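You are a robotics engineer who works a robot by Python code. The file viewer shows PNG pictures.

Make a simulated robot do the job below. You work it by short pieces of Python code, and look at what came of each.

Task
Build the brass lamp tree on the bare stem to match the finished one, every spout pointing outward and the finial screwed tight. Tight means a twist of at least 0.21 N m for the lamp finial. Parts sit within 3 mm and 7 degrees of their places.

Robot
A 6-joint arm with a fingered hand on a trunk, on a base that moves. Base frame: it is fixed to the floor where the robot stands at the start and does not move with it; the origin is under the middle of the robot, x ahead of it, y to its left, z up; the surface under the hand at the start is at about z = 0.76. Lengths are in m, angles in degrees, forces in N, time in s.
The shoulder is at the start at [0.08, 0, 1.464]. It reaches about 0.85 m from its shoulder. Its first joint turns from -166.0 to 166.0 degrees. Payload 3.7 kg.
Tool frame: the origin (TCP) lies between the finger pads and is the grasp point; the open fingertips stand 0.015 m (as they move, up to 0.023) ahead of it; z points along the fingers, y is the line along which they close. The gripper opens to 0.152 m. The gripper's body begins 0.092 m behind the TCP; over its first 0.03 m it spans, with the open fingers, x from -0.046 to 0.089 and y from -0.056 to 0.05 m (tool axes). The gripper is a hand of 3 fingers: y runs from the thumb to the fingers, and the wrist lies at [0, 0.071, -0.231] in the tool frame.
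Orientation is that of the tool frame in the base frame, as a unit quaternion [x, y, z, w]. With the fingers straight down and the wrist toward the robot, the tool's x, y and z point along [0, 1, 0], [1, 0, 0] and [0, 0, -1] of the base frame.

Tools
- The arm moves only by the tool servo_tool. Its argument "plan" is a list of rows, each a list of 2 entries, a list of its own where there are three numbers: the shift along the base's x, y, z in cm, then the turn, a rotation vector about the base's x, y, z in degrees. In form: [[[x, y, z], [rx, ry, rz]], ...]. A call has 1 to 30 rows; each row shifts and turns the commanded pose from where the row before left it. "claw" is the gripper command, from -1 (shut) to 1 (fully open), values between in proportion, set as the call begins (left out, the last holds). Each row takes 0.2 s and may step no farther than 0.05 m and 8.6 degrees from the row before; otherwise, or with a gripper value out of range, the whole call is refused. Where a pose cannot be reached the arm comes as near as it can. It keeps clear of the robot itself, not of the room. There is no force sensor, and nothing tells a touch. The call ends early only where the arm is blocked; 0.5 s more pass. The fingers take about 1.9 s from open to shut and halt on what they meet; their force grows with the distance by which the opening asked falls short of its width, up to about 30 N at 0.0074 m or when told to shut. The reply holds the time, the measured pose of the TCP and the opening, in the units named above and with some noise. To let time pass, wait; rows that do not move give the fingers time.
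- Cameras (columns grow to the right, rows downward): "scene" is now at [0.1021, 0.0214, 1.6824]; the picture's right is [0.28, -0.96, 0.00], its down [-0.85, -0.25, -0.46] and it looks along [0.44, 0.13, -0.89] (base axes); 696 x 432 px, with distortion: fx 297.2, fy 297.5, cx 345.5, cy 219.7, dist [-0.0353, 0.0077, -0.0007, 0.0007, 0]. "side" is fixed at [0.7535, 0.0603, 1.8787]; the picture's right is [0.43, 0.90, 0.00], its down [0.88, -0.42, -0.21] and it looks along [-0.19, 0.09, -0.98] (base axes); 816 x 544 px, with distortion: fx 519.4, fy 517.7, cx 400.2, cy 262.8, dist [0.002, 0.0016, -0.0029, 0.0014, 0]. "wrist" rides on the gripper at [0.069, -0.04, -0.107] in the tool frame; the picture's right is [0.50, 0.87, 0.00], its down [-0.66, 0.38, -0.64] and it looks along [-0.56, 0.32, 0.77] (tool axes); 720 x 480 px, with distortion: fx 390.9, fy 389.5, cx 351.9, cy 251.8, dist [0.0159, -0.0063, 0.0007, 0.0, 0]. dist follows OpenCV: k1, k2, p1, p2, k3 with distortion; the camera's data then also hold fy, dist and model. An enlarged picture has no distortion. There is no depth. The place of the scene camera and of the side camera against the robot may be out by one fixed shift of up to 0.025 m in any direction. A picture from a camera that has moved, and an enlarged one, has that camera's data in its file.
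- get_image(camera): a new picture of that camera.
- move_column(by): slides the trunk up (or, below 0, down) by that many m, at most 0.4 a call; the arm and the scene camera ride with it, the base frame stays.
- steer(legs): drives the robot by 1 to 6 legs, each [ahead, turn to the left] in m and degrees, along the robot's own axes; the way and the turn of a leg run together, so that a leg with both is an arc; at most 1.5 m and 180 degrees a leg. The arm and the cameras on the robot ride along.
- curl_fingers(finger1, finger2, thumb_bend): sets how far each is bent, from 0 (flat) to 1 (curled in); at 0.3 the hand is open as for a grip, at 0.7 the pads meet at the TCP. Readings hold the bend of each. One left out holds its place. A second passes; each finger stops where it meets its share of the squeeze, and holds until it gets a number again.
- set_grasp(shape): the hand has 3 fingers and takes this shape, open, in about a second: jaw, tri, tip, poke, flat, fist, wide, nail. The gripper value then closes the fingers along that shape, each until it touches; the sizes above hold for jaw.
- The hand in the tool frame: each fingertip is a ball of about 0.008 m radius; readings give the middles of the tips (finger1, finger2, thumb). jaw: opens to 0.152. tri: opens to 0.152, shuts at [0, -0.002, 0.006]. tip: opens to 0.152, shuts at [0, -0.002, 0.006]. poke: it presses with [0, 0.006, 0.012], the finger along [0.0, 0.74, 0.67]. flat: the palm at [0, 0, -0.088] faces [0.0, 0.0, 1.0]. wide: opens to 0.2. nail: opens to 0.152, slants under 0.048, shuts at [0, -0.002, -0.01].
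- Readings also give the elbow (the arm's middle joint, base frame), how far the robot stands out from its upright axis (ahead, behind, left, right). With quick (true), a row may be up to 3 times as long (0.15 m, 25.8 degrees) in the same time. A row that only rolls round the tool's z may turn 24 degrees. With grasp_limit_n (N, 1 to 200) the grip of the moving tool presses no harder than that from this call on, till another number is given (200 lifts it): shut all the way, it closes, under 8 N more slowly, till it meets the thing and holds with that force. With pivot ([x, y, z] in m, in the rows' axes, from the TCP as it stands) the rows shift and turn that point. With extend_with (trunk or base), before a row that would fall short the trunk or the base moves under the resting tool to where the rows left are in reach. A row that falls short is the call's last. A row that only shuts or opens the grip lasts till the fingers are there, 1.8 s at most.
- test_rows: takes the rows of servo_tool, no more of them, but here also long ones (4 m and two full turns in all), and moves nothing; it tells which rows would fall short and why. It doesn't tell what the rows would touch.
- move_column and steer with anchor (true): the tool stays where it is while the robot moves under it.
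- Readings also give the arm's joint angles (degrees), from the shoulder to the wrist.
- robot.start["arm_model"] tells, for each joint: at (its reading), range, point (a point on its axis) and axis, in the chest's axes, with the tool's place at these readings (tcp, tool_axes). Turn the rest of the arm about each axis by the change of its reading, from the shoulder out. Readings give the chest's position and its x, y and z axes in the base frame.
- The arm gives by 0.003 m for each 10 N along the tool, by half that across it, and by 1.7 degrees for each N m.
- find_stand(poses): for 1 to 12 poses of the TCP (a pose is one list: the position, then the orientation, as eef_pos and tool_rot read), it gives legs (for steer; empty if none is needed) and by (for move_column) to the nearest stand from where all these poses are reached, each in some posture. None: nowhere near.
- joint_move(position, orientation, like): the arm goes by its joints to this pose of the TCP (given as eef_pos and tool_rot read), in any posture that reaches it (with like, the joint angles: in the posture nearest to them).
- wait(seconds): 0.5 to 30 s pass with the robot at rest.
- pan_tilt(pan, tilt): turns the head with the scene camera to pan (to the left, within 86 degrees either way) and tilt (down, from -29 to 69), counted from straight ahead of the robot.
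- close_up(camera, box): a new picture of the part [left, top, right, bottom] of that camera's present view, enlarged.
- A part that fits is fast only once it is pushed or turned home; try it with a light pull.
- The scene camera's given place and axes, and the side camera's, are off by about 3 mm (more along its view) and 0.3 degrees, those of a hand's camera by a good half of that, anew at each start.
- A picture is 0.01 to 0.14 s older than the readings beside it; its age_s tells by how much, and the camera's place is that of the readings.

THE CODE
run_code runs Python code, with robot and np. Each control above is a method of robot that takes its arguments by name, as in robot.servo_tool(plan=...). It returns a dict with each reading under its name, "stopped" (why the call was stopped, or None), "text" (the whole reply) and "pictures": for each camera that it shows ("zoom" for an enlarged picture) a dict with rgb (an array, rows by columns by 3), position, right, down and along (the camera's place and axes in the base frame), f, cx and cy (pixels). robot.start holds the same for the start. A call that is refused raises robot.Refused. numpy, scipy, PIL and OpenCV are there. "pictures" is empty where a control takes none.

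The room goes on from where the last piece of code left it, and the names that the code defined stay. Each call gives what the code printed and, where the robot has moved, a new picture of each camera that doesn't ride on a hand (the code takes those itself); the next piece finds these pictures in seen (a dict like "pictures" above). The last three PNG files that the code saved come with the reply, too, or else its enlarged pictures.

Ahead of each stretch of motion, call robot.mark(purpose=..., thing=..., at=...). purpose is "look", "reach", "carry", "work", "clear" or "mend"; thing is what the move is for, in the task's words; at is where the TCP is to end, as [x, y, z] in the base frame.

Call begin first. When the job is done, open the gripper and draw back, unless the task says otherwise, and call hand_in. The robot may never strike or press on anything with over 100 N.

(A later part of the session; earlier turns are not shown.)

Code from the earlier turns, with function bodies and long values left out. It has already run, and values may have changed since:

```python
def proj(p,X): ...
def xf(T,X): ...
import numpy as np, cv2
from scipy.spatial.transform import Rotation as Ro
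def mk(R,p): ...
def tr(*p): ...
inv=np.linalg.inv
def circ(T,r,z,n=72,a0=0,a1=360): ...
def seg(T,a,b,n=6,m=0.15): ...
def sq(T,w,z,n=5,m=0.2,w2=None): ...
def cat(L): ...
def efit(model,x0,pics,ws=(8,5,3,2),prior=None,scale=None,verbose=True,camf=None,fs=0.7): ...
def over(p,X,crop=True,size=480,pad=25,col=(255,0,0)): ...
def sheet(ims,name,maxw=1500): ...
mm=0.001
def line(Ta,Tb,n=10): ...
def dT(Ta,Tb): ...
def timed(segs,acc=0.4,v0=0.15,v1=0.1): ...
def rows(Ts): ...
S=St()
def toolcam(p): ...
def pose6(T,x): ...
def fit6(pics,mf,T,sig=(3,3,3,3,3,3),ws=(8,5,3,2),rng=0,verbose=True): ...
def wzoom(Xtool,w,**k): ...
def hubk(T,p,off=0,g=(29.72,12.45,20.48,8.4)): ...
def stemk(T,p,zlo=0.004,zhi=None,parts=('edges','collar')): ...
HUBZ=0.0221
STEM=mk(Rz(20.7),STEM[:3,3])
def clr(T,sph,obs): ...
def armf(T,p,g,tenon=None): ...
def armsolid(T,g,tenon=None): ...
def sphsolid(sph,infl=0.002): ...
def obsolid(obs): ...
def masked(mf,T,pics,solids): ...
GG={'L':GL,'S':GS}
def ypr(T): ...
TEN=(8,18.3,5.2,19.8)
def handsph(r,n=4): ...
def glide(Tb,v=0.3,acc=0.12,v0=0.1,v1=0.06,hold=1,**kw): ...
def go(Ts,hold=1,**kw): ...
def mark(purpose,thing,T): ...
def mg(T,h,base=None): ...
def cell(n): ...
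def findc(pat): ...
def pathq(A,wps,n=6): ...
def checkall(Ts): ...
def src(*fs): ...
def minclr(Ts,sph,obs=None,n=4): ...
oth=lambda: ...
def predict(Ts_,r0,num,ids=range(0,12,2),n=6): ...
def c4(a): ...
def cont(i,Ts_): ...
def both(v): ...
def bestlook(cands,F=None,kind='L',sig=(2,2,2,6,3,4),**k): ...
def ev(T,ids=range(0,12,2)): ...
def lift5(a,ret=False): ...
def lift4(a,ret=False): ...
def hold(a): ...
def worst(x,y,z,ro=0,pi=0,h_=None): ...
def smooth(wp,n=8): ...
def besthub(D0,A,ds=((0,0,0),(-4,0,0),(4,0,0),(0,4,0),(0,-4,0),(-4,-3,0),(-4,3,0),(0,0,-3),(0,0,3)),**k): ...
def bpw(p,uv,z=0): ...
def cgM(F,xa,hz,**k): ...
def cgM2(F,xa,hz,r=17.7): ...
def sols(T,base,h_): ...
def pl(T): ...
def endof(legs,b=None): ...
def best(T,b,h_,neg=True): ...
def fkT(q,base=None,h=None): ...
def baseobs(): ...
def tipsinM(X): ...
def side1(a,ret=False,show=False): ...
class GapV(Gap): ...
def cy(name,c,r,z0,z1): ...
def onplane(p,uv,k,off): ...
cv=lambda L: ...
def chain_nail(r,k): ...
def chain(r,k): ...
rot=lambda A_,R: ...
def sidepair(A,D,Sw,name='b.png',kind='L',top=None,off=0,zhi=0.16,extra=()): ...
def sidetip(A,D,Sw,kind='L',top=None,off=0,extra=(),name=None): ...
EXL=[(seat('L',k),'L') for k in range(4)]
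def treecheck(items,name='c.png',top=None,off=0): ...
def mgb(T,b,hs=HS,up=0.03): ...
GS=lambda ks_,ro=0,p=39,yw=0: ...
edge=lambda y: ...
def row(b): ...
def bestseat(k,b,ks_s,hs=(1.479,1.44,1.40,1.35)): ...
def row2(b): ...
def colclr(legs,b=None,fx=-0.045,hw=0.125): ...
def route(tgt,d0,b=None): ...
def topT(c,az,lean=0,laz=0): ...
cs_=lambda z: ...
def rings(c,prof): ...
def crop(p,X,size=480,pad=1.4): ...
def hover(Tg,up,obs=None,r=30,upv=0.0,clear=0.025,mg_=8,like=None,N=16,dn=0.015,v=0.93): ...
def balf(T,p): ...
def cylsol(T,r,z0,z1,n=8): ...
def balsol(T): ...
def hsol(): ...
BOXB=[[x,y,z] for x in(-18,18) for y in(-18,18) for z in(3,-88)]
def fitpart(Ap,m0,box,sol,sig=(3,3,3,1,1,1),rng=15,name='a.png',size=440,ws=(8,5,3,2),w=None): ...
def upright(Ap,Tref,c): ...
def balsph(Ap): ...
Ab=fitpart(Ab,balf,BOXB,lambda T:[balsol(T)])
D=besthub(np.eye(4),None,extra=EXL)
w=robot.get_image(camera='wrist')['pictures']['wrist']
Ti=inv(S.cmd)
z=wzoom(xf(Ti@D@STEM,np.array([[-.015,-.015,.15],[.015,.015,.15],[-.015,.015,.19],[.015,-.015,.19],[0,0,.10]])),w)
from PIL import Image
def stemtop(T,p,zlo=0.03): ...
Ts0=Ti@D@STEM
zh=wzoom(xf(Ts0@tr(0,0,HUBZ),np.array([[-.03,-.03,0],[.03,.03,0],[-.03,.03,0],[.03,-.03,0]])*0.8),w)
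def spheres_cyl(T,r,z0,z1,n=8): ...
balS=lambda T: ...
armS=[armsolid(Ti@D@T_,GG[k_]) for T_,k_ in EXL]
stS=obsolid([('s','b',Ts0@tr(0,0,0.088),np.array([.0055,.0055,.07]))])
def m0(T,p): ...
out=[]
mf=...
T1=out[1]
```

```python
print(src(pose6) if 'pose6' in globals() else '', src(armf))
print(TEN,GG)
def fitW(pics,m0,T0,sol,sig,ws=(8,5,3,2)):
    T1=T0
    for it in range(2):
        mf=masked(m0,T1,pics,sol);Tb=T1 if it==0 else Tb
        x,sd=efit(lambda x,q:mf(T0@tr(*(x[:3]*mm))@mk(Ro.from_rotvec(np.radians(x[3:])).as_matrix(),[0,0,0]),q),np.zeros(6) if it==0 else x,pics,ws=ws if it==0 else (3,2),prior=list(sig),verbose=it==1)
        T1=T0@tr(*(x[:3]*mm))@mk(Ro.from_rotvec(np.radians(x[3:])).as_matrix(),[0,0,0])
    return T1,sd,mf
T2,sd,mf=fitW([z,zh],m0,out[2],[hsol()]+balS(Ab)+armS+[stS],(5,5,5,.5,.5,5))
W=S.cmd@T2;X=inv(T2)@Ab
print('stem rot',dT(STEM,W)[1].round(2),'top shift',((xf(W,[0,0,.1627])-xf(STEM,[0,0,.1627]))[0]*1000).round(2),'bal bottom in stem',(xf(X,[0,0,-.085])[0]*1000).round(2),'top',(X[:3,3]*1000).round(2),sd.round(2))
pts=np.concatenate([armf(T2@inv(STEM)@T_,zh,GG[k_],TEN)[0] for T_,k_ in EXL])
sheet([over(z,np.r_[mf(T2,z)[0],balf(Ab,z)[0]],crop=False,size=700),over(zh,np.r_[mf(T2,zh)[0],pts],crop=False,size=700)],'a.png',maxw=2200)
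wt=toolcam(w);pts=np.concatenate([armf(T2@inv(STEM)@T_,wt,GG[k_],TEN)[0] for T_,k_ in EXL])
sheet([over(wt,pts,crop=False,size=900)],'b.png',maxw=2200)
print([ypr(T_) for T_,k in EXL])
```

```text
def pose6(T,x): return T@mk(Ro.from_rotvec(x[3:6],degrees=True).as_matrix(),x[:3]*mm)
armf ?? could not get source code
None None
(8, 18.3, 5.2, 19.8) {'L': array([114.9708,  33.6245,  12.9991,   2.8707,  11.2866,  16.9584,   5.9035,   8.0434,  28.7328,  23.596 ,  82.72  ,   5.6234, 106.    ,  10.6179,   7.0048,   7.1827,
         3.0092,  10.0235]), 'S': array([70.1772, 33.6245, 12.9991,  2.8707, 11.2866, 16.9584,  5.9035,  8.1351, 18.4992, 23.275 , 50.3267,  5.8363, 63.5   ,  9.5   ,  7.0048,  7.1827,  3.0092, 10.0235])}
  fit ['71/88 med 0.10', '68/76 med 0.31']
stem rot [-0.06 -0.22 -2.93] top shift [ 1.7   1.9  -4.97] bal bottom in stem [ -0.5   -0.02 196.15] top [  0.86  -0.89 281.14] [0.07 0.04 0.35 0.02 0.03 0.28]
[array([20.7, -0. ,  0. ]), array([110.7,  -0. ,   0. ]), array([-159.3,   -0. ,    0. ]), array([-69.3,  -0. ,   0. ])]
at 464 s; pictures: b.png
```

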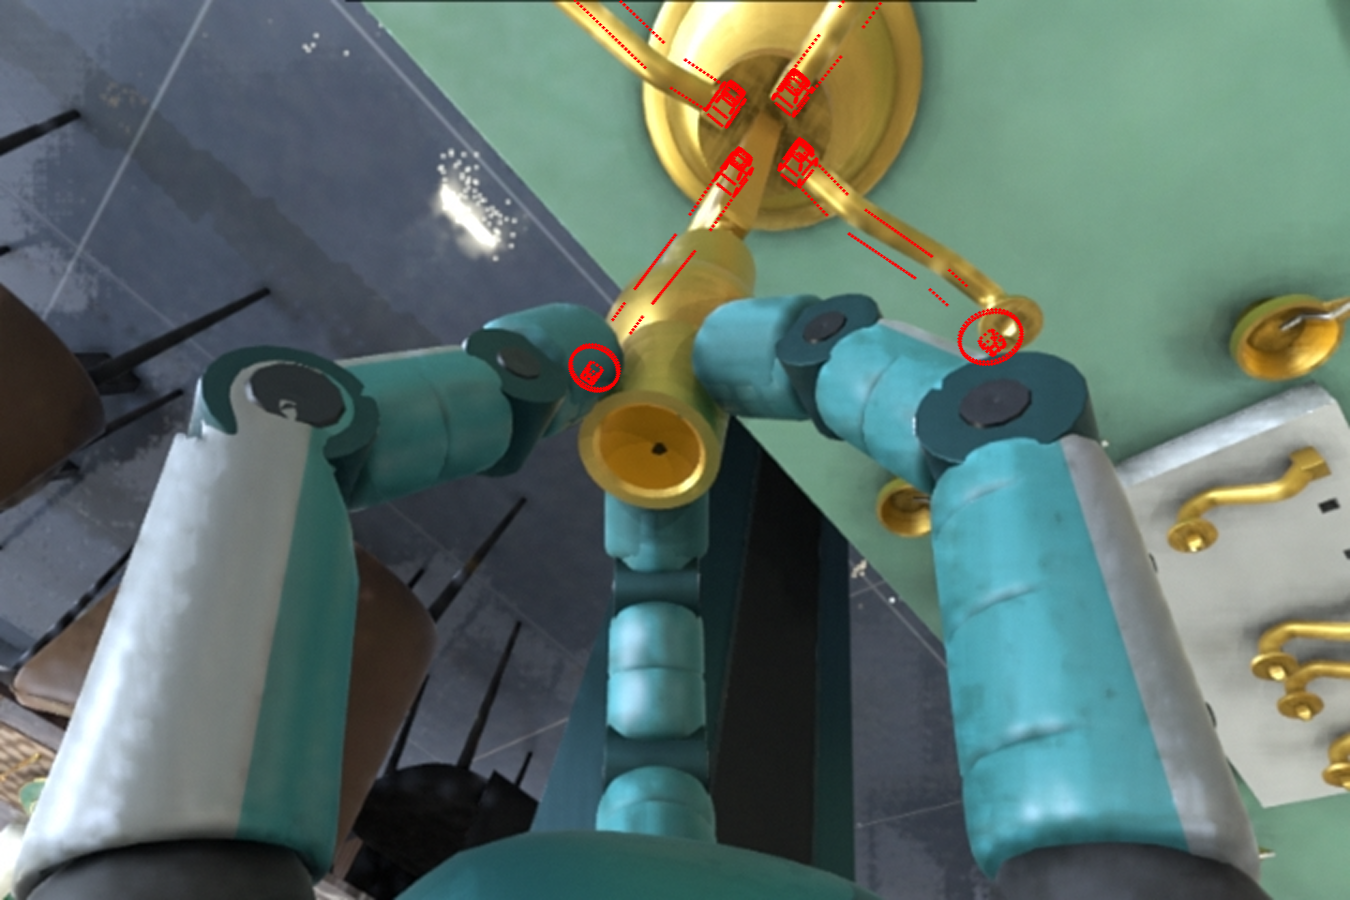

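```python
z2=wzoom(xf(T2,np.array([[-.008,-.008,.16],[.008,.008,.16],[-.008,.008,.165],[.008,-.008,.165]])),w)
sheet([over(z,np.r_[mf(T2,z)[0],balf(Ab,z)[0]],crop=False,size=460),over(z2,stemtop(T2,z2)[0],crop=False,size=460)],'a.png',maxw=1400)
pts=np.concatenate([armf(T2@inv(STEM)@T_,zh,GG[k_],TEN)[0] for T_,k_ in EXL])
sheet([over(zh,np.r_[mf(T2,zh)[0],pts],crop=False,size=700)],'b.png',maxw=1400)
```

```text
at 464 s; pictures: a.png, b.png
```

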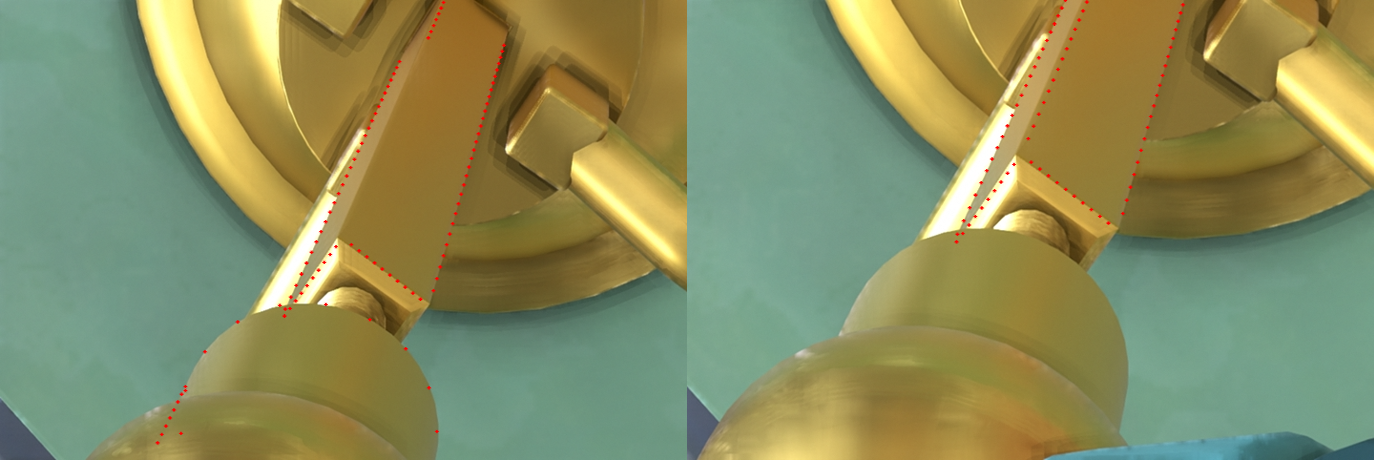

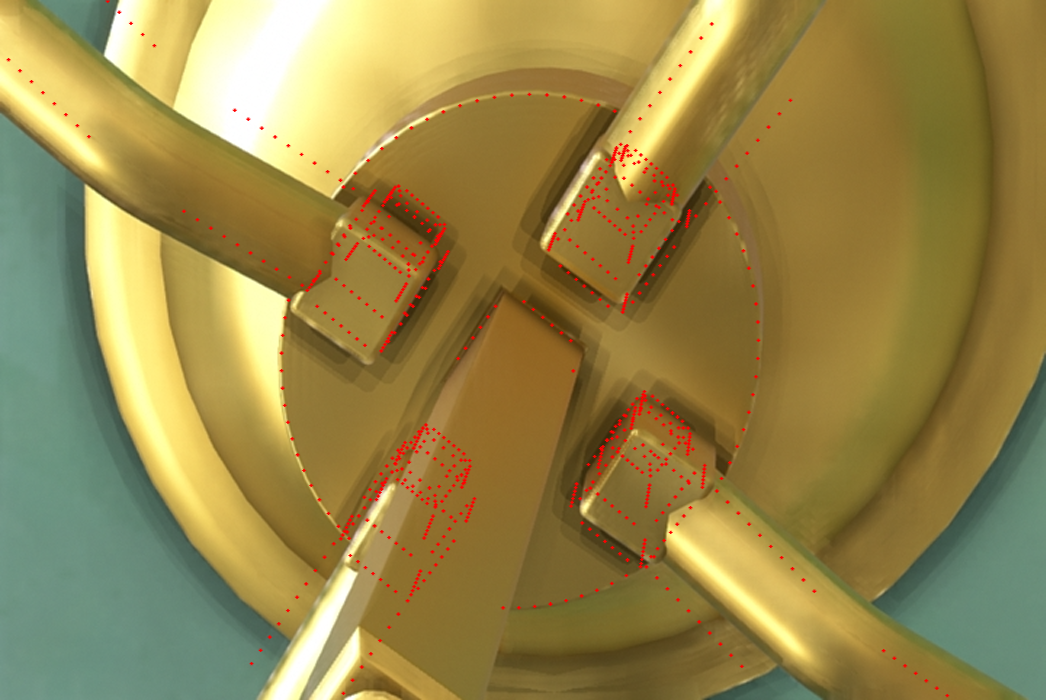

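```python
wt=toolcam(w);u=proj(wt,xf(T2,[[0.002,0,.16]]))[0];print(u)
bx=[float(u[0]-60),float(max(u[1]-40,0)),float(u[0]+60),float(max(u[1]-40,0)+80)]
z3=toolcam(robot.close_up(camera='wrist',box=bx)['pictures']['zoom'])
im=Image.fromarray(z3['rgb']);print(im.size,z3['f']);im.resize((1440,int(im.size[1]*2)),Image.BICUBIC).save('a.png')
```

```text
[389.1826 119.0652]
(720, 482) 2348.0
at 464 s; pictures: a.png
```

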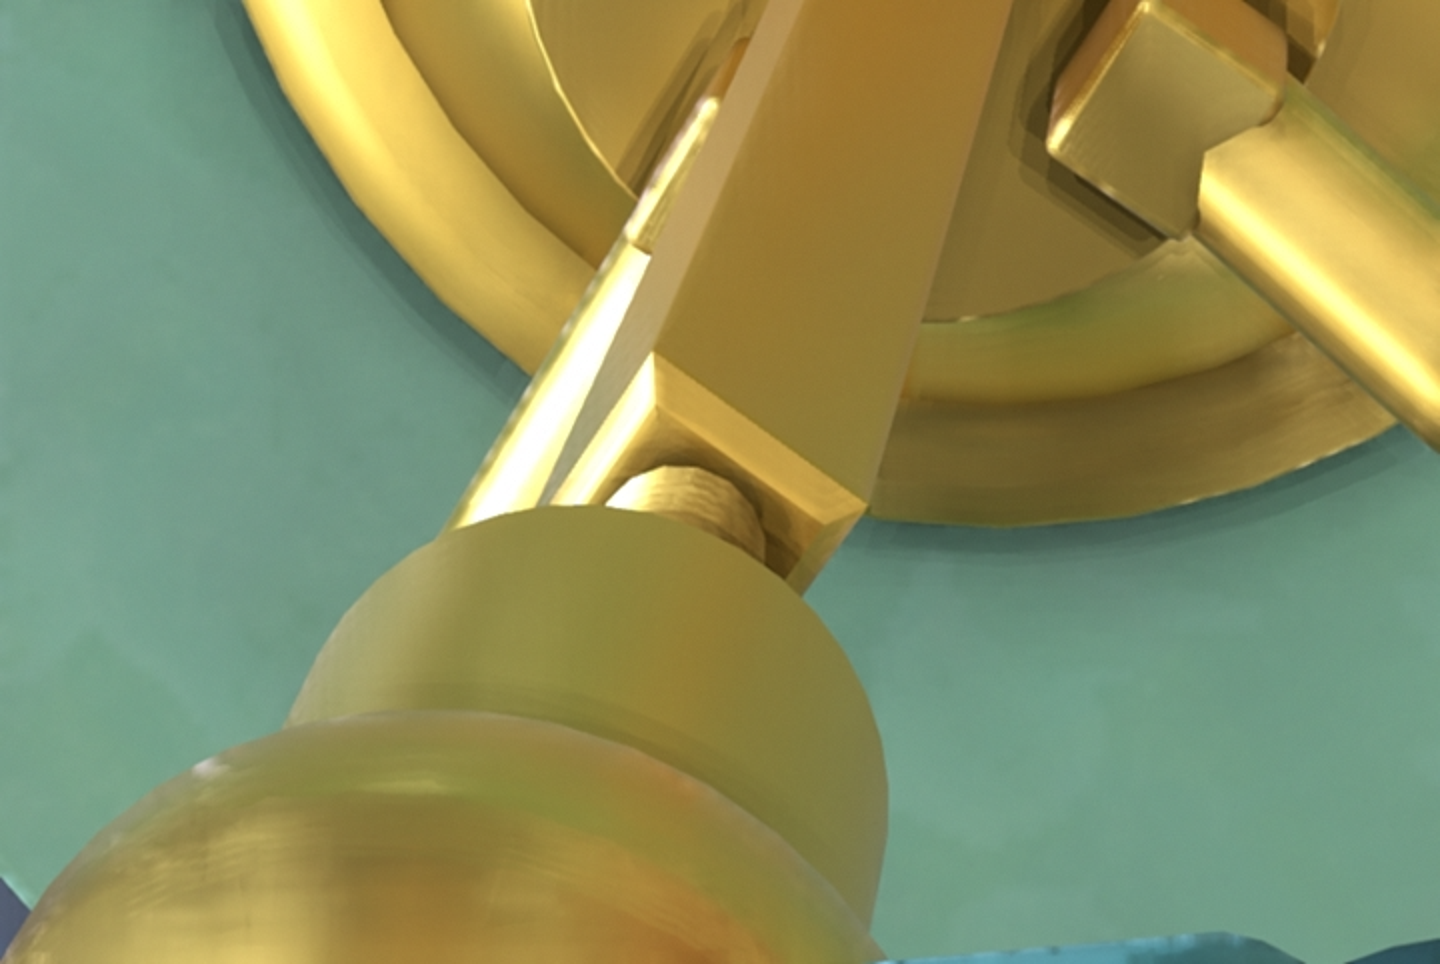

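```python
def bp_plane(p,uv,T,zz):
    """pixel -> point on plane z=zz of frame T (T and p in the same frame)"""
    uv=np.atleast_2d(uv).astype(float);d=np.outer((uv[:,0]-p['cx'])/p['f'],p['right'])+np.outer((uv[:,1]-p['cy'])/p.get('fy',p['f']),p['down'])+np.array(p['along'])
    c=xf(inv(T),p['position'])[0];d=d@T[:3,:3];return c+d*((zz-c[2])/d[:,2])[:,None]
Tm=Ti@STEM
for zz in (0.157,0.160):
    Pq=bp_plane(z3,(np.array([[654,351],[867,508],[552,503],[802,594],[658,405],[828,530]])+0.5)/2-0.5,Tm,zz)*1000
    a=lambda i,j:np.degrees(np.arctan2(*(Pq[j]-Pq[i])[1::-1]))
    print(zz,Pq.round(2).tolist(),'len',np.linalg.norm(Pq[0]-Pq[1]).round(2),a(0,1).round(2),a(0,2).round(2),a(1,3).round(2),a(4,5).round(2))
```

```text
0.157 [[8.06, 7.16, 157.0], [7.82, -5.09, 157.0], [-0.49, 7.2, 157.0], [2.78, -4.95, 157.0], [6.14, 5.63, 157.0], [5.94, -4.2, 157.0]] len 12.26 -91.11 179.75 178.38 -91.14
0.16 [[8.98, 7.34, 160.0], [8.75, -4.75, 160.0], [0.55, 7.37, 160.0], [3.77, -4.61, 160.0], [7.09, 5.83, 160.0], [6.9, -3.87, 160.0]] len 12.09 -91.11 179.75 178.38 -91.14
at 464 s; pictures: none, as the robot has not moved
```

```python
Wst=STEM@tr(2.5*mm,1.2*mm,-3*mm)
def balT(zb,dx=0,dy=0): return upright(Ab,S.cmd,xf(Wst,[dx*mm,dy*mm,zb*mm+0.085])[0])
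Ta=balT(176);Tb_=balT(148);Tc=balT(HUBZ*1000)
print(dT(S.cmd,Ta))
for T in (Ta,Tb_,balT(90),Tc): print(mg(T) if 'mg' in globals() else None)
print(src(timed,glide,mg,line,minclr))
```

```text
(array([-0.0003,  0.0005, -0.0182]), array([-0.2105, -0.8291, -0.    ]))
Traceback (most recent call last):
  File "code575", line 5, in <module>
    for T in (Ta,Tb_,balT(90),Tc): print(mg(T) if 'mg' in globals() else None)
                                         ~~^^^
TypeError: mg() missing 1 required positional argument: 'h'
at 464 s; pictures: none, as the robot has not moved
```

```python
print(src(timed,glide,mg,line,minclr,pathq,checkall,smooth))
Ts=[S.cmd]+line(S.cmd,Ta,4)[-4:] if False else None
print(robot.test_rows(plan=rows([S.cmd,Ta,Tb_,balT(90),Tc]))['text'])
```

```text
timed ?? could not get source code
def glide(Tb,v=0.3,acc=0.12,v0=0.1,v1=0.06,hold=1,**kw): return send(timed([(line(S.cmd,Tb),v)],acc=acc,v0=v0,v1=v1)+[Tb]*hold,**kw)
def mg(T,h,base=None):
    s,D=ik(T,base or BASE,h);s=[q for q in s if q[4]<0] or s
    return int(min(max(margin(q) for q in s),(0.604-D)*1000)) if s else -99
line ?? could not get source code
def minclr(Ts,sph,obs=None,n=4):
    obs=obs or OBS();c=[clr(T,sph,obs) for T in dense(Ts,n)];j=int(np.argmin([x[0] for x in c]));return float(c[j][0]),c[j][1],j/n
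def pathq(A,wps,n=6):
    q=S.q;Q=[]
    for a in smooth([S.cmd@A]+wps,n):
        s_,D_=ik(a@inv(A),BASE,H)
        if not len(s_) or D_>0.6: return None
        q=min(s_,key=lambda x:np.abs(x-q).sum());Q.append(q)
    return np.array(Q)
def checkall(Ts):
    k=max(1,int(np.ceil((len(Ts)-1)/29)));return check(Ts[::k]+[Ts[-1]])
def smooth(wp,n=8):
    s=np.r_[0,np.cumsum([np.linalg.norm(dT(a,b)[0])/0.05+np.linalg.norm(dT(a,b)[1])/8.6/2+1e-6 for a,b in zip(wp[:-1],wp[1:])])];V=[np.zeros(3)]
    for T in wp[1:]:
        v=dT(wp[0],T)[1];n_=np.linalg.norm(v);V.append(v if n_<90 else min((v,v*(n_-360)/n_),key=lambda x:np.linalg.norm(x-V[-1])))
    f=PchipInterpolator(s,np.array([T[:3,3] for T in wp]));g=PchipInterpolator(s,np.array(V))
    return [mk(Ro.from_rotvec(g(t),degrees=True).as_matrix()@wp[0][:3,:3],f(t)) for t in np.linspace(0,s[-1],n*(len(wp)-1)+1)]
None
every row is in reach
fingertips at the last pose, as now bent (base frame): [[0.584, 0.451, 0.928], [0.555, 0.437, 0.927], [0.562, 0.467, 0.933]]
at 464 s; pictures: scene, side
```

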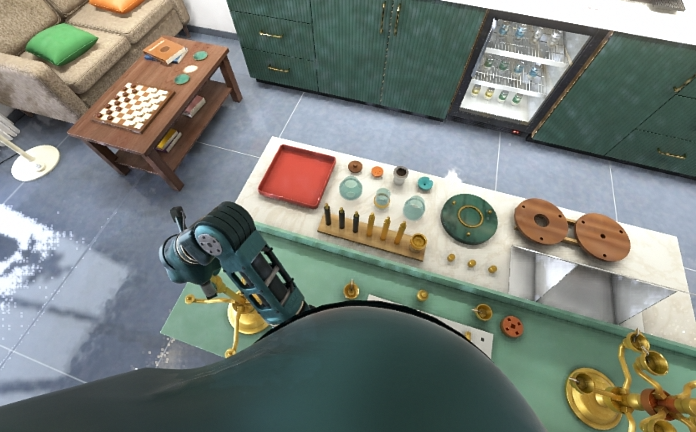

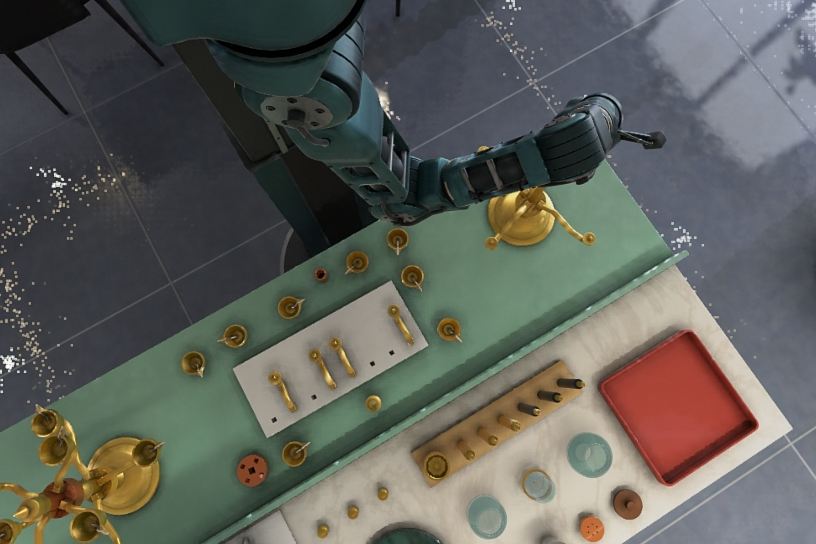

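```python
print('stud top in tool at the end',(xf(inv(Tc)@Wst,[0,0,.177])[0]*1000).round(1))
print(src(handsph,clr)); 
mark('carry','baluster',Tc)
Ts=timed([(line(S.cmd,Ta),0.07),(line(Ta,Tb_),0.035)],acc=0.12,v0=0.04,v1=0.03);print(len(Ts))
r=go(Ts)
Ab1=fitpart(Ab,balf,BOXB,lambda T:[balsol(T)])
print(dT(Ab,Ab1))
```

```text
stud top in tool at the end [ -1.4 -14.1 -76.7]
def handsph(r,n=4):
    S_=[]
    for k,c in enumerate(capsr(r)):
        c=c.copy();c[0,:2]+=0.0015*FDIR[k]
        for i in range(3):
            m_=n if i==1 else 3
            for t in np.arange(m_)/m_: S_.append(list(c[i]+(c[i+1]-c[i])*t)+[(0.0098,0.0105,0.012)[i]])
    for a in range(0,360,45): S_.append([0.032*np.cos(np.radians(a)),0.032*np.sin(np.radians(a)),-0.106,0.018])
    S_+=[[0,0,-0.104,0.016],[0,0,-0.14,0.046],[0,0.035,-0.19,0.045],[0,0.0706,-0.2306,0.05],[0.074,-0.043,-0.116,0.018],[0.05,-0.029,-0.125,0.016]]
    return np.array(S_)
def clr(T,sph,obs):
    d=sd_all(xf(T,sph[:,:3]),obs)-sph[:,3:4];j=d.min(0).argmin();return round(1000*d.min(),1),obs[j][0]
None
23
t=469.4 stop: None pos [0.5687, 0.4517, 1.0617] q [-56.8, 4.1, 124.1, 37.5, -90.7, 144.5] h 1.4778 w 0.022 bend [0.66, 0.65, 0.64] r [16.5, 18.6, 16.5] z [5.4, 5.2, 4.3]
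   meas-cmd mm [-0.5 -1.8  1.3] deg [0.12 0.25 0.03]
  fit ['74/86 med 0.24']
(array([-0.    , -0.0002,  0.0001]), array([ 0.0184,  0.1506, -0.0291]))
at 469 s; pictures: scene, side, a.png
```

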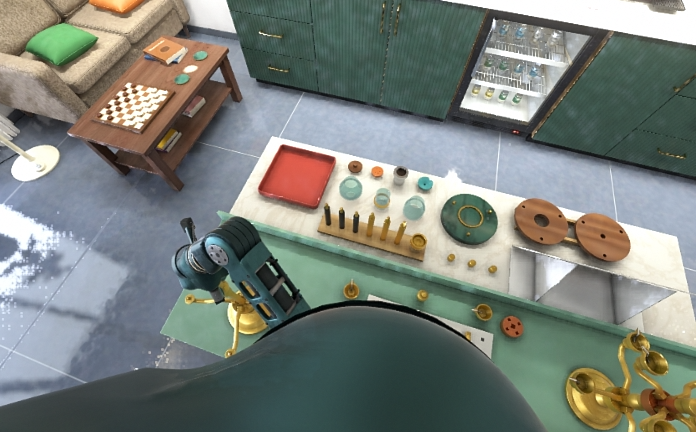

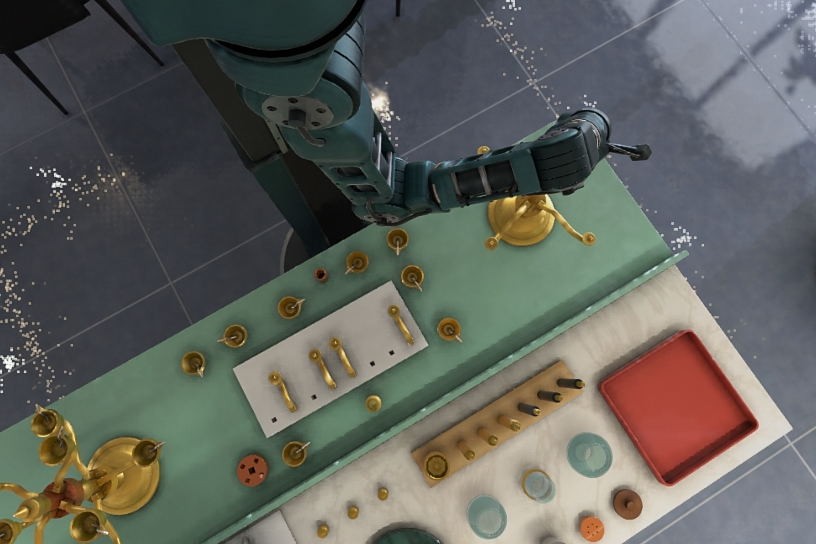

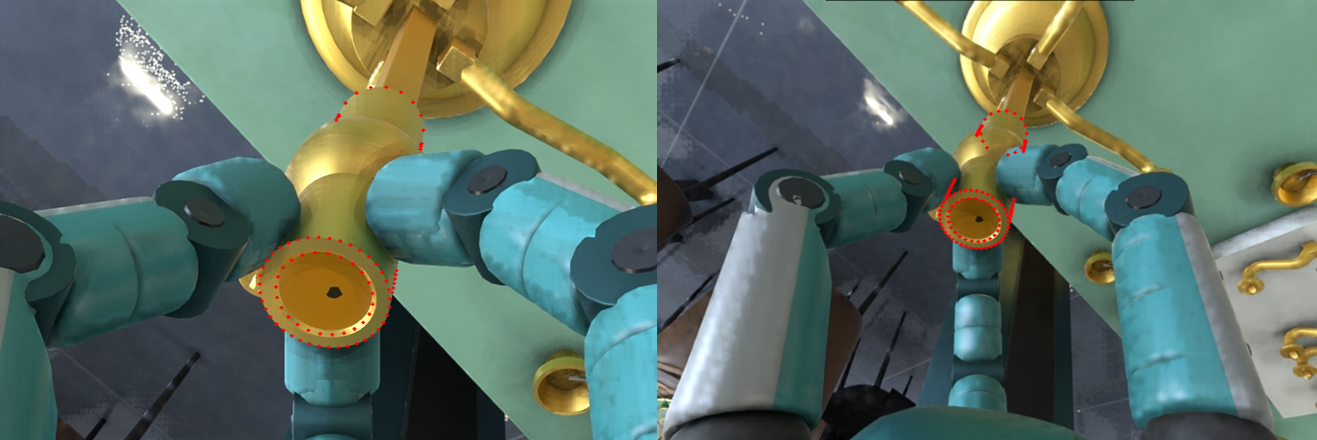

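```python
Ab=Ab1
def hubonly(W0,top=HUBZ,sol=(),name='b.png',sig=(3,3,3,.3,.3,.3),items=None,off=0,rng=6):
    """cmd-frame stem pose from the hub's rim alone"""
    Ti=inv(S.cmd);w=robot.get_image(camera='wrist')['pictures']['wrist'];Ht=Ti@W0@tr(0,0,top)
    zz=[wzoom(xf(Ht,np.array([[-.03,-.03,0],[.03,.03,0],[-.03,.03,0],[.03,-.03,0]])*0.8),w)]
    so=[hsol(),obsolid([('s','b',Ht@tr(0,0,0.07),np.array([.0065,.0065,.07]))])]+list(sol)+[armsolid(Ti@W0@inv(STEM)@T_,GG[k_]) for T_,k_ in (EXL if items is None else items)]
    mf=masked(lambda T,p:circ(T,0.02972,0,120),Ht,zz,so);H1,sd=fit6(zz,mf,Ht,sig=sig,rng=rng,ws=(8,5,3,2))
    if name: sheet([over(p,mf(H1,p)[0],crop=False,size=440) for p in zz],name)
    W=S.cmd@H1@tr(0,0,-top);print('hub centre shift (stem axes)',(xf(inv(STEM)@W,[0,0,top])[0]*1000-[0,0,top*1000]).round(2),sd.round(2));return W
W1=hubonly(Wst,sol=balS(Ab))
print('bal bottom vs hub',(xf(inv(W1)@S.cmd@Ab,[0,0,-.085])[0]*1000).round(2))
```

```text
fit ['74/81 med 0.29']
hub centre shift (stem axes) [ 2.5   0.07 -4.37] [0.07 0.04 0.34 0.27 0.27 0.3 ]
bal bottom vs hub [  0.01   1.21 149.28]
at 469 s; pictures: b.png
```

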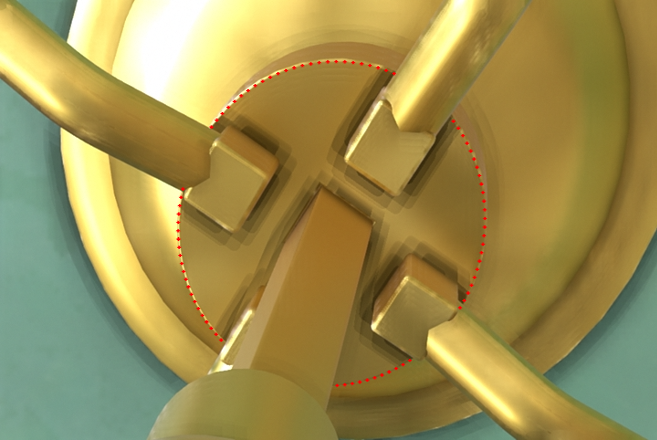

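```python
Tc=tr(0,0,-(149.28-22.1-5)*mm)@S.cmd
r=glide(Tc,v=0.09,v0=0.04,v1=0.03)
Ab1=fitpart(Ab,balf,BOXB,lambda T:[balsol(T)])
print(dT(Ab,Ab1));Ab=Ab1
W1=hubonly(W1,sol=balS(Ab))
print('bal bottom vs hub',(xf(inv(W1)@S.cmd@Ab,[0,0,-.085])[0]*1000).round(2))
```

```text
Traceback (most recent call last):
  File "code579", line 2, in <module>
    r=glide(Tc,v=0.09,v0=0.04,v1=0.03)
  File "code151", line 1, in glide
    def glide(Tb,v=0.3,acc=0.12,v0=0.1,v1=0.06,hold=1,**kw): return send(timed([(line(S.cmd,Tb),v)],acc=acc,v0=v0,v1=v1)+[Tb]*hold,**kw)
                                                                    ~~~~^^^^^^^^^^^^^^^^^^^^^^^^^^^^^^^^^^^^^^^^^^^^^^^^^^^^^^^^^^^^^^^^
  File "code39", line 27, in send
    r=robot.servo_tool(plan=rows(Ts),**kw);upd(r,quiet);S.cmd=Ts[-1]
Refused: the rows must be a list of 1 to 30 entries
at 469 s; pictures: none, as the robot has not moved
```

```python
Ts=timed([(line(S.cmd,Tc),0.16)],acc=0.12,v0=0.08,v1=0.05);print(len(Ts),[round(1000*np.linalg.norm(dT(a,b)[0]),1) for a,b in zip(Ts[:-1],Ts[1:])])
r=go(Ts)
Ab1=fitpart(Ab,balf,BOXB,lambda T:[balsol(T)])
print(dT(Ab,Ab1));Ab=Ab1
W1=hubonly(W1,sol=balS(Ab))
print('bal bottom vs hub',(xf(inv(W1)@S.cmd@Ab,[0,0,-.085])[0]*1000).round(2))
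```

```text
18 [np.float64(5.9), np.float64(5.9), np.float64(7.6), np.float64(7.8), np.float64(7.8), np.float64(7.8), np.float64(7.8), np.float64(7.8), np.float64(7.8), np.float64(7.8), np.float64(7.8), np.float64(7.8), np.float64(7.8), np.float64(7.8), np.float64(6.8), np.float64(5.1), np.float64(5.1)]
t=473.5 stop: None pos [0.567, 0.4522, 0.9393] q [-56.9, -2.0, 103.4, 40.4, -69.5, 127.5] h 1.4778 w 0.0223 bend [0.66, 0.65, 0.64] r [16.5, 18.4, 16.5] z [5.4, 5.0, 4.3]
   meas-cmd mm [-2.2 -1.3  1. ] deg [0.23 0.27 0.03]
  fit ['59/85 med 0.31']
(array([ 0.0001, -0.0002, -0.    ]), array([-0.2443, -0.3537,  0.0738]))
  fit ['52/56 med 0.48']
hub centre shift (stem axes) [ 2.34  0.15 -4.14] [0.09 0.05 0.3  0.28 0.28 0.3 ]
bal bottom vs hub [-0.05  1.11 26.95]
at 473 s; pictures: scene, side, a.png, b.png
```

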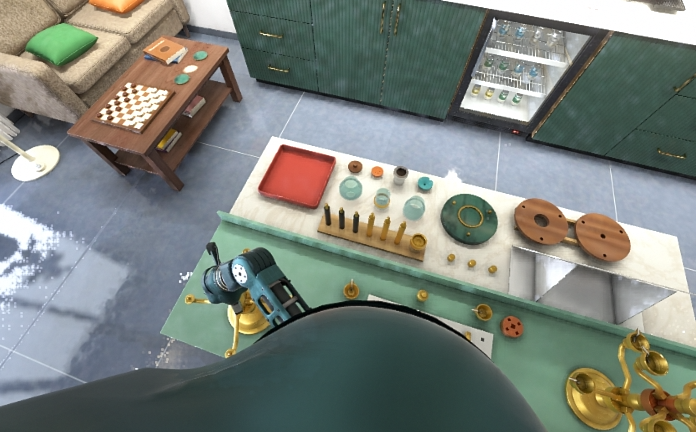

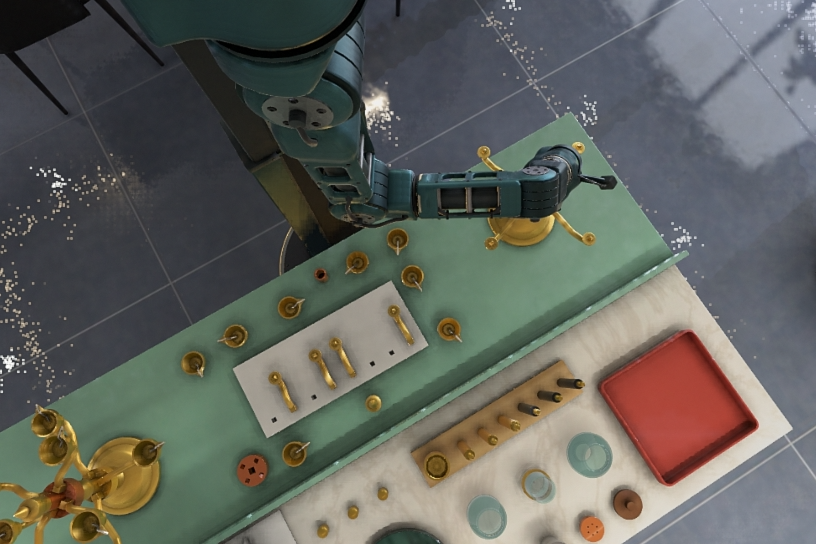

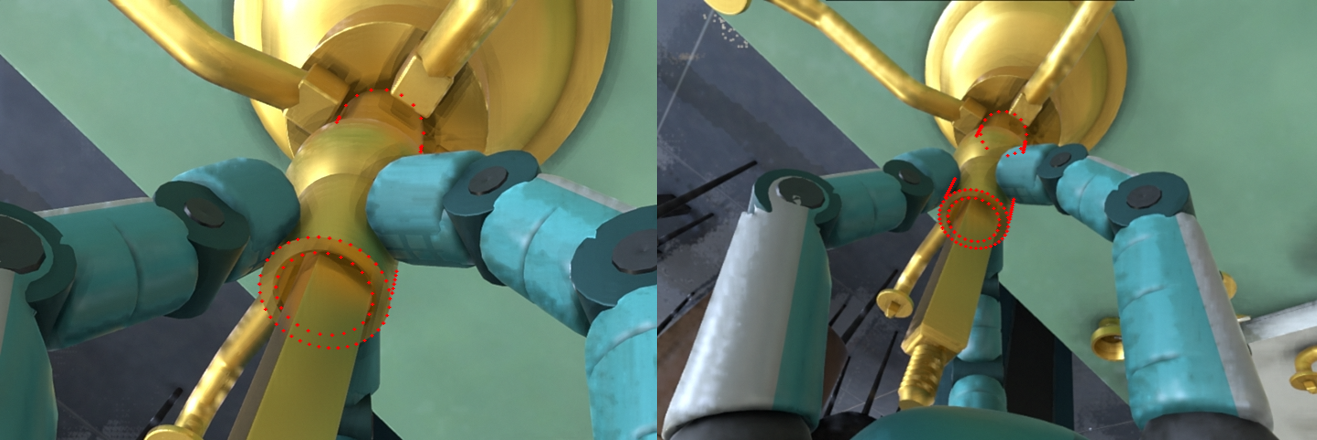

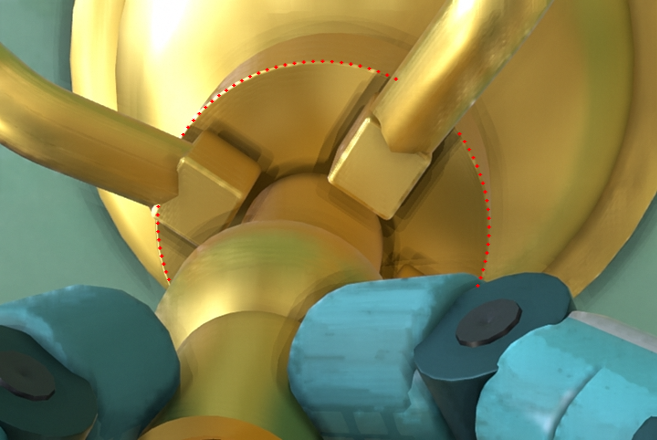

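```python
Tc2=tr(0,0,-6.5*mm)@S.cmd
r=go(line(S.cmd,Tc2,3)[-4:] if False else [S.cmd,tr(0,0,-3*mm)@S.cmd,tr(0,0,-5*mm)@S.cmd,Tc2],hold=1)
Ab1=fitpart(Ab,balf,BOXB,lambda T:[balsol(T)],name=None)
print(dT(Ab,Ab1));Ab=Ab1
W1=hubonly(W1,sol=balS(Ab))
print('bal bottom vs hub',(xf(inv(W1)@S.cmd@Ab,[0,0,-.085])[0]*1000).round(2))
w=robot.get_image(camera='wrist')['pictures']['wrist'];Ti=inv(S.cmd)
zs=wzoom(xf(Ti@W1,np.array([[-.007,-.007,.155],[.007,.007,.155],[-.007,.007,.18],[.007,-.007,.18]])),w);Image.fromarray(zs['rgb']).resize((1080,723),Image.BICUBIC).save('a.png')
```

```text
t=474.8 stop: None pos [0.5689, 0.4532, 0.9384] q [-56.9, -1.9, 102.8, 40.6, -68.9, 127.0] h 1.4775 w 0.0226 bend [0.66, 0.65, 0.64] r [16.5, 18.4, 16.5] z [5.4, 5.0, 4.3]
   meas-cmd mm [-0.3 -0.3  6.6] deg [0.35 0.29 0.02]
  fit ['62/87 med 0.32']
(array([ 0.0001, -0.0002, -0.0014]), array([-0.2485, -0.1075,  0.0266]))
  fit ['49/54 med 0.26']
hub centre shift (stem axes) [ 1.81 -0.34 -9.44] [0.09 0.04 0.33 0.29 0.27 0.3 ]
bal bottom vs hub [ 0.44  1.19 27.13]
at 475 s; pictures: scene, side, b.png, a.png
```

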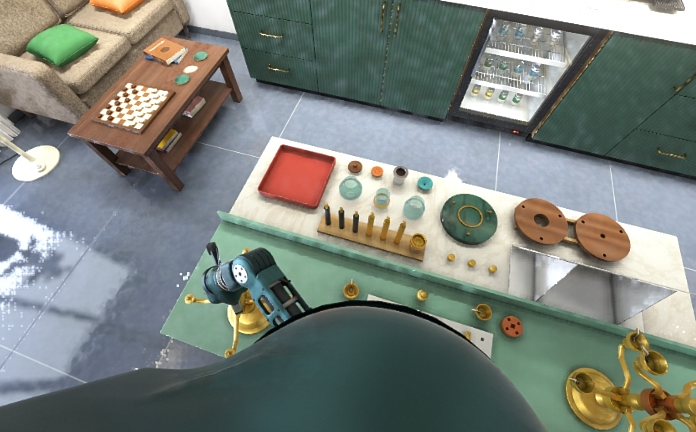

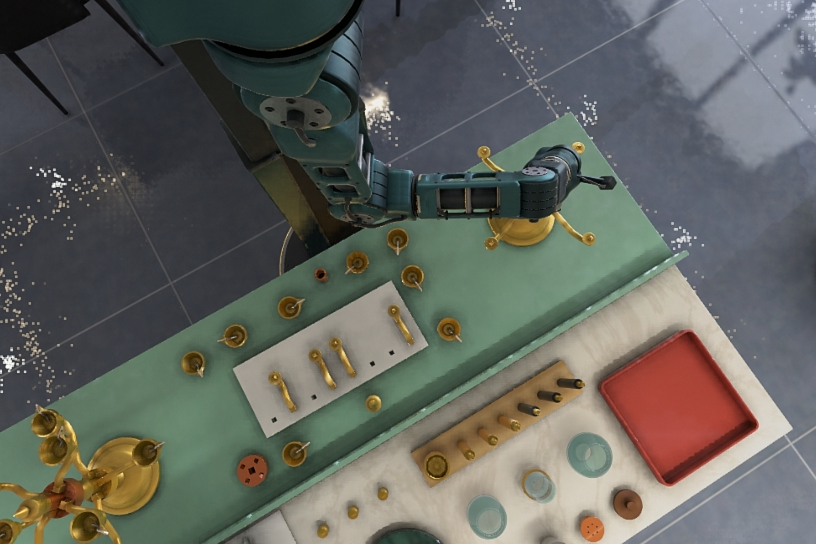

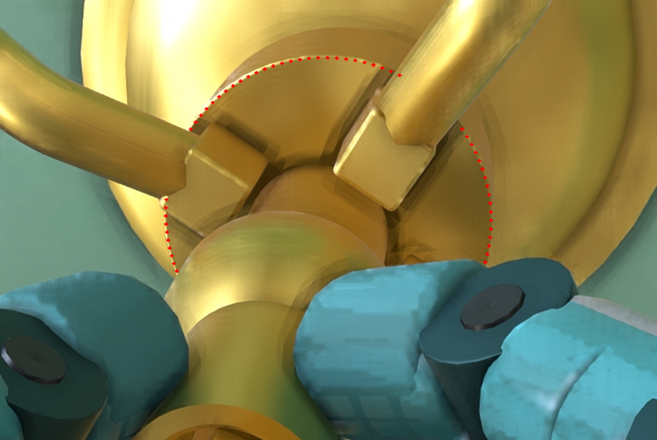

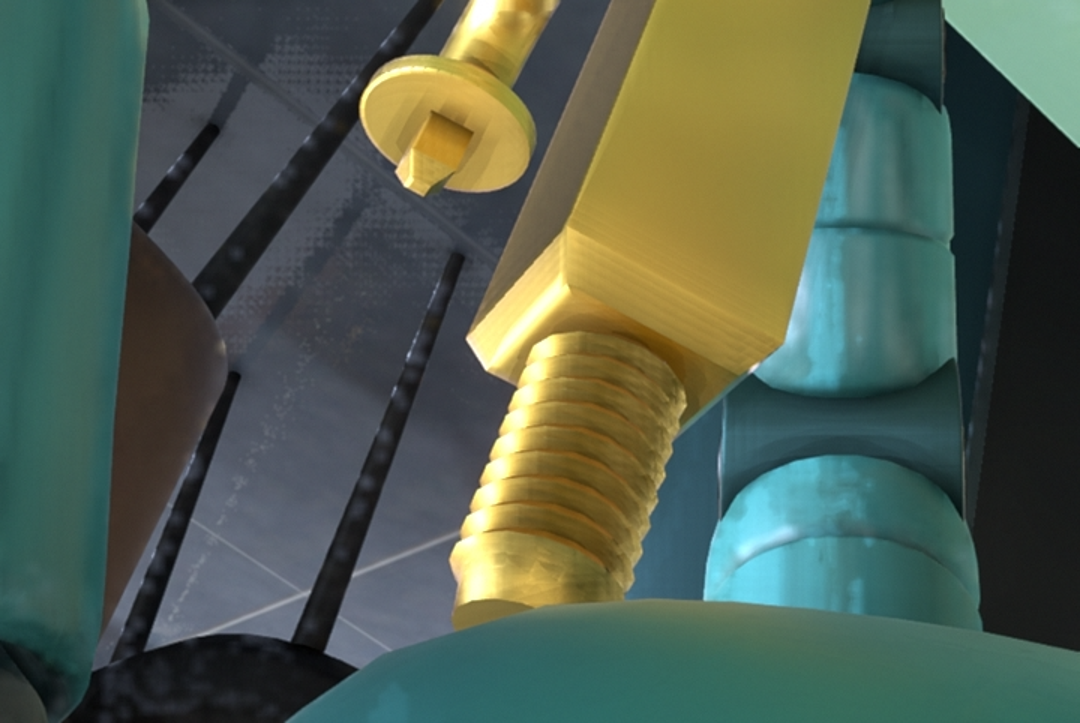

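```python
Wg=tr(0,0,2*mm)@W1
zt=wzoom(xf(Ti@Wg,np.array([[-.014,-.014,.105],[.014,.014,.105],[-.014,.014,.105],[.014,-.014,.105],[-.007,.007,.17],[.007,-.007,.17]])),w)
Image.fromarray(zt['rgb']).resize((1440,964),Image.BICUBIC).save('a.png');print(zt['f'])
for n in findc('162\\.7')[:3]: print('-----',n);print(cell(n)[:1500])
```

```text
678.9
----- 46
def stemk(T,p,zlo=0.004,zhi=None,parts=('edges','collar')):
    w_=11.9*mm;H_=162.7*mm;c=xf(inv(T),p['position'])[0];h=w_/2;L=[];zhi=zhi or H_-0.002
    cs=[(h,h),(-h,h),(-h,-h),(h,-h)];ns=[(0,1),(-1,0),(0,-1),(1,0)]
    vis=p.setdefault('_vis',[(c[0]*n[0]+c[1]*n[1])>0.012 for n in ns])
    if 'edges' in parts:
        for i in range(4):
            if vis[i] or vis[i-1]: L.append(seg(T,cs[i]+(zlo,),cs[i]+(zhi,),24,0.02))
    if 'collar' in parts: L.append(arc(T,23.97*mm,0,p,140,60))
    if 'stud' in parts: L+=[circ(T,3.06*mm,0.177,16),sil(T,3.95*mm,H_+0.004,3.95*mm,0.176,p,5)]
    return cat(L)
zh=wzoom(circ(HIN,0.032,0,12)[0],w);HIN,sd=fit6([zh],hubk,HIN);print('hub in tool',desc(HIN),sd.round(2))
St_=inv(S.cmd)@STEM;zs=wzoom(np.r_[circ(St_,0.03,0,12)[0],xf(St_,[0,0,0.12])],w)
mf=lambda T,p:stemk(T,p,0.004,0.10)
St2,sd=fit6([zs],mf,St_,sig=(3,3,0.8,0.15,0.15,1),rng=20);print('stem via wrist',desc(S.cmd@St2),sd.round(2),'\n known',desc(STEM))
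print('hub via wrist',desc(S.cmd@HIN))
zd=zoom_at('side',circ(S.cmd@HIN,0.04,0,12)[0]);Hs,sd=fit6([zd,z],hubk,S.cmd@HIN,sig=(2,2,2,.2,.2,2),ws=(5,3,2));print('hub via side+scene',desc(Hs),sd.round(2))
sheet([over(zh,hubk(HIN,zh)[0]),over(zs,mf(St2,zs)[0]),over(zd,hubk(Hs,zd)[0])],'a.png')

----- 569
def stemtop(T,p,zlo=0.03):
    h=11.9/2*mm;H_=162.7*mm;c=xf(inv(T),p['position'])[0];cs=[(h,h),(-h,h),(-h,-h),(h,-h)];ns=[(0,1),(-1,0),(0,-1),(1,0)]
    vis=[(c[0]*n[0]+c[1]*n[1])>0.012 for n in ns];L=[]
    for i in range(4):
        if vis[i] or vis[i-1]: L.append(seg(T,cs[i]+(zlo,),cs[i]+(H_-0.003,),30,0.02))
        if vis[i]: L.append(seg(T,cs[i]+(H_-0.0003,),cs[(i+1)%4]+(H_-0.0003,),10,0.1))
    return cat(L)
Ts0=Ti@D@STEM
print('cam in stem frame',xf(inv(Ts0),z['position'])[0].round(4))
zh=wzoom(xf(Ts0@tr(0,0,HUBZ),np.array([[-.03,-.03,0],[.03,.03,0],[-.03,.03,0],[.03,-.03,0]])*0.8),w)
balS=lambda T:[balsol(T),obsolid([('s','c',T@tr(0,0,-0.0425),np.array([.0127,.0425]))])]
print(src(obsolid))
at 475 s; pictures: a.png
```

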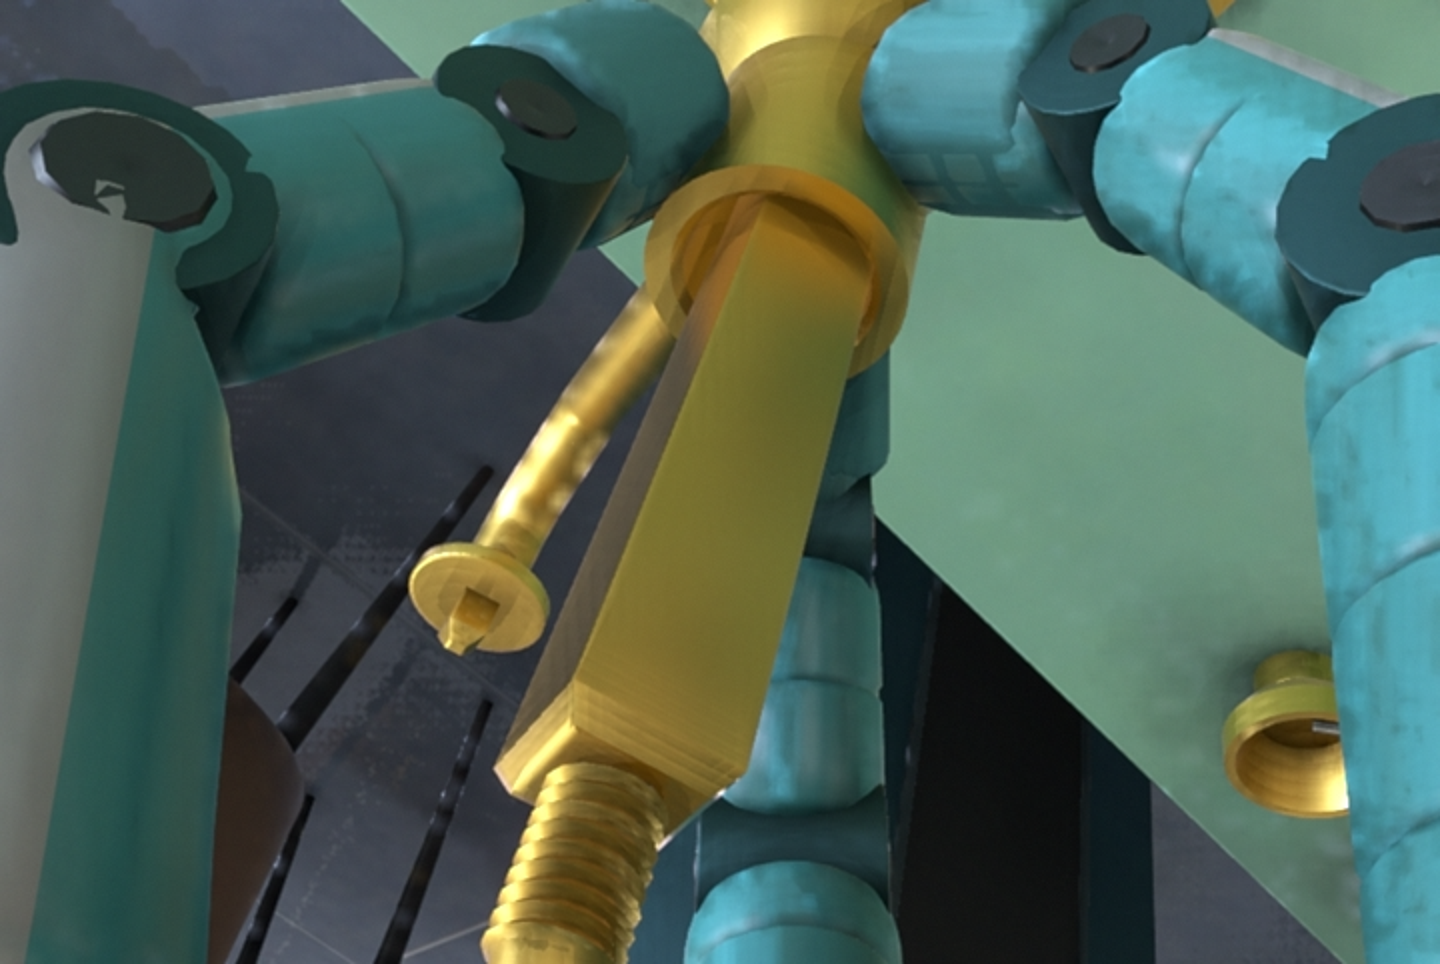

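```python
from scipy.optimize import least_squares
uvs=(np.array([[574,681],[750,770],[496,768]])+0.5)/2-0.5
hc=xf(Ti@W1,[0,0,HUBZ])[0];bt=Ab[:3,3];ax=(bt-hc)/np.linalg.norm(bt-hc);print('baluster top to hub top',np.linalg.norm(bt-hc)*1000,'axis vs cmd vertical',(S.cmd[:3,:3]@ax).round(4))
R0=(Ti@STEM)[:3,:3]
def f(x):
    T=mk(R0@Ro.from_rotvec([x[3],x[4],x[2]],degrees=True).as_matrix(),bt);h=x[1]/2*mm
    X=xf(T,[[h,h,x[0]*mm],[h,-h,x[0]*mm],[-h,h,x[0]*mm]]);return np.r_[(proj(zt,X)-uvs).ravel(),x[3]/0.5,x[4]/0.5]
r_=least_squares(f,[55,12,0,0,0]);print(r_.x.round(2),r_.fun.round(2))
def f2(x):
    T=mk(R0@Ro.from_rotvec([r_.x[3],r_.x[4],r_.x[2]],degrees=True).as_matrix(),bt);return (proj(zt,xf(T,[[x[1]*mm,x[1]*mm,x[0]*mm]]))-((np.array([577,730])+0.5)/2-0.5)).ravel()
print(least_squares(f2,[57,5]).x)
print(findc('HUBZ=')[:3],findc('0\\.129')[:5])
```

```text
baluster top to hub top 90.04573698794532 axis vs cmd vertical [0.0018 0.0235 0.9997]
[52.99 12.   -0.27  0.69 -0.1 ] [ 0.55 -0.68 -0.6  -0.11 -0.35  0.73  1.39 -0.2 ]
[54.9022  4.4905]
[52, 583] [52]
at 475 s; pictures: none, as the robot has not moved
```

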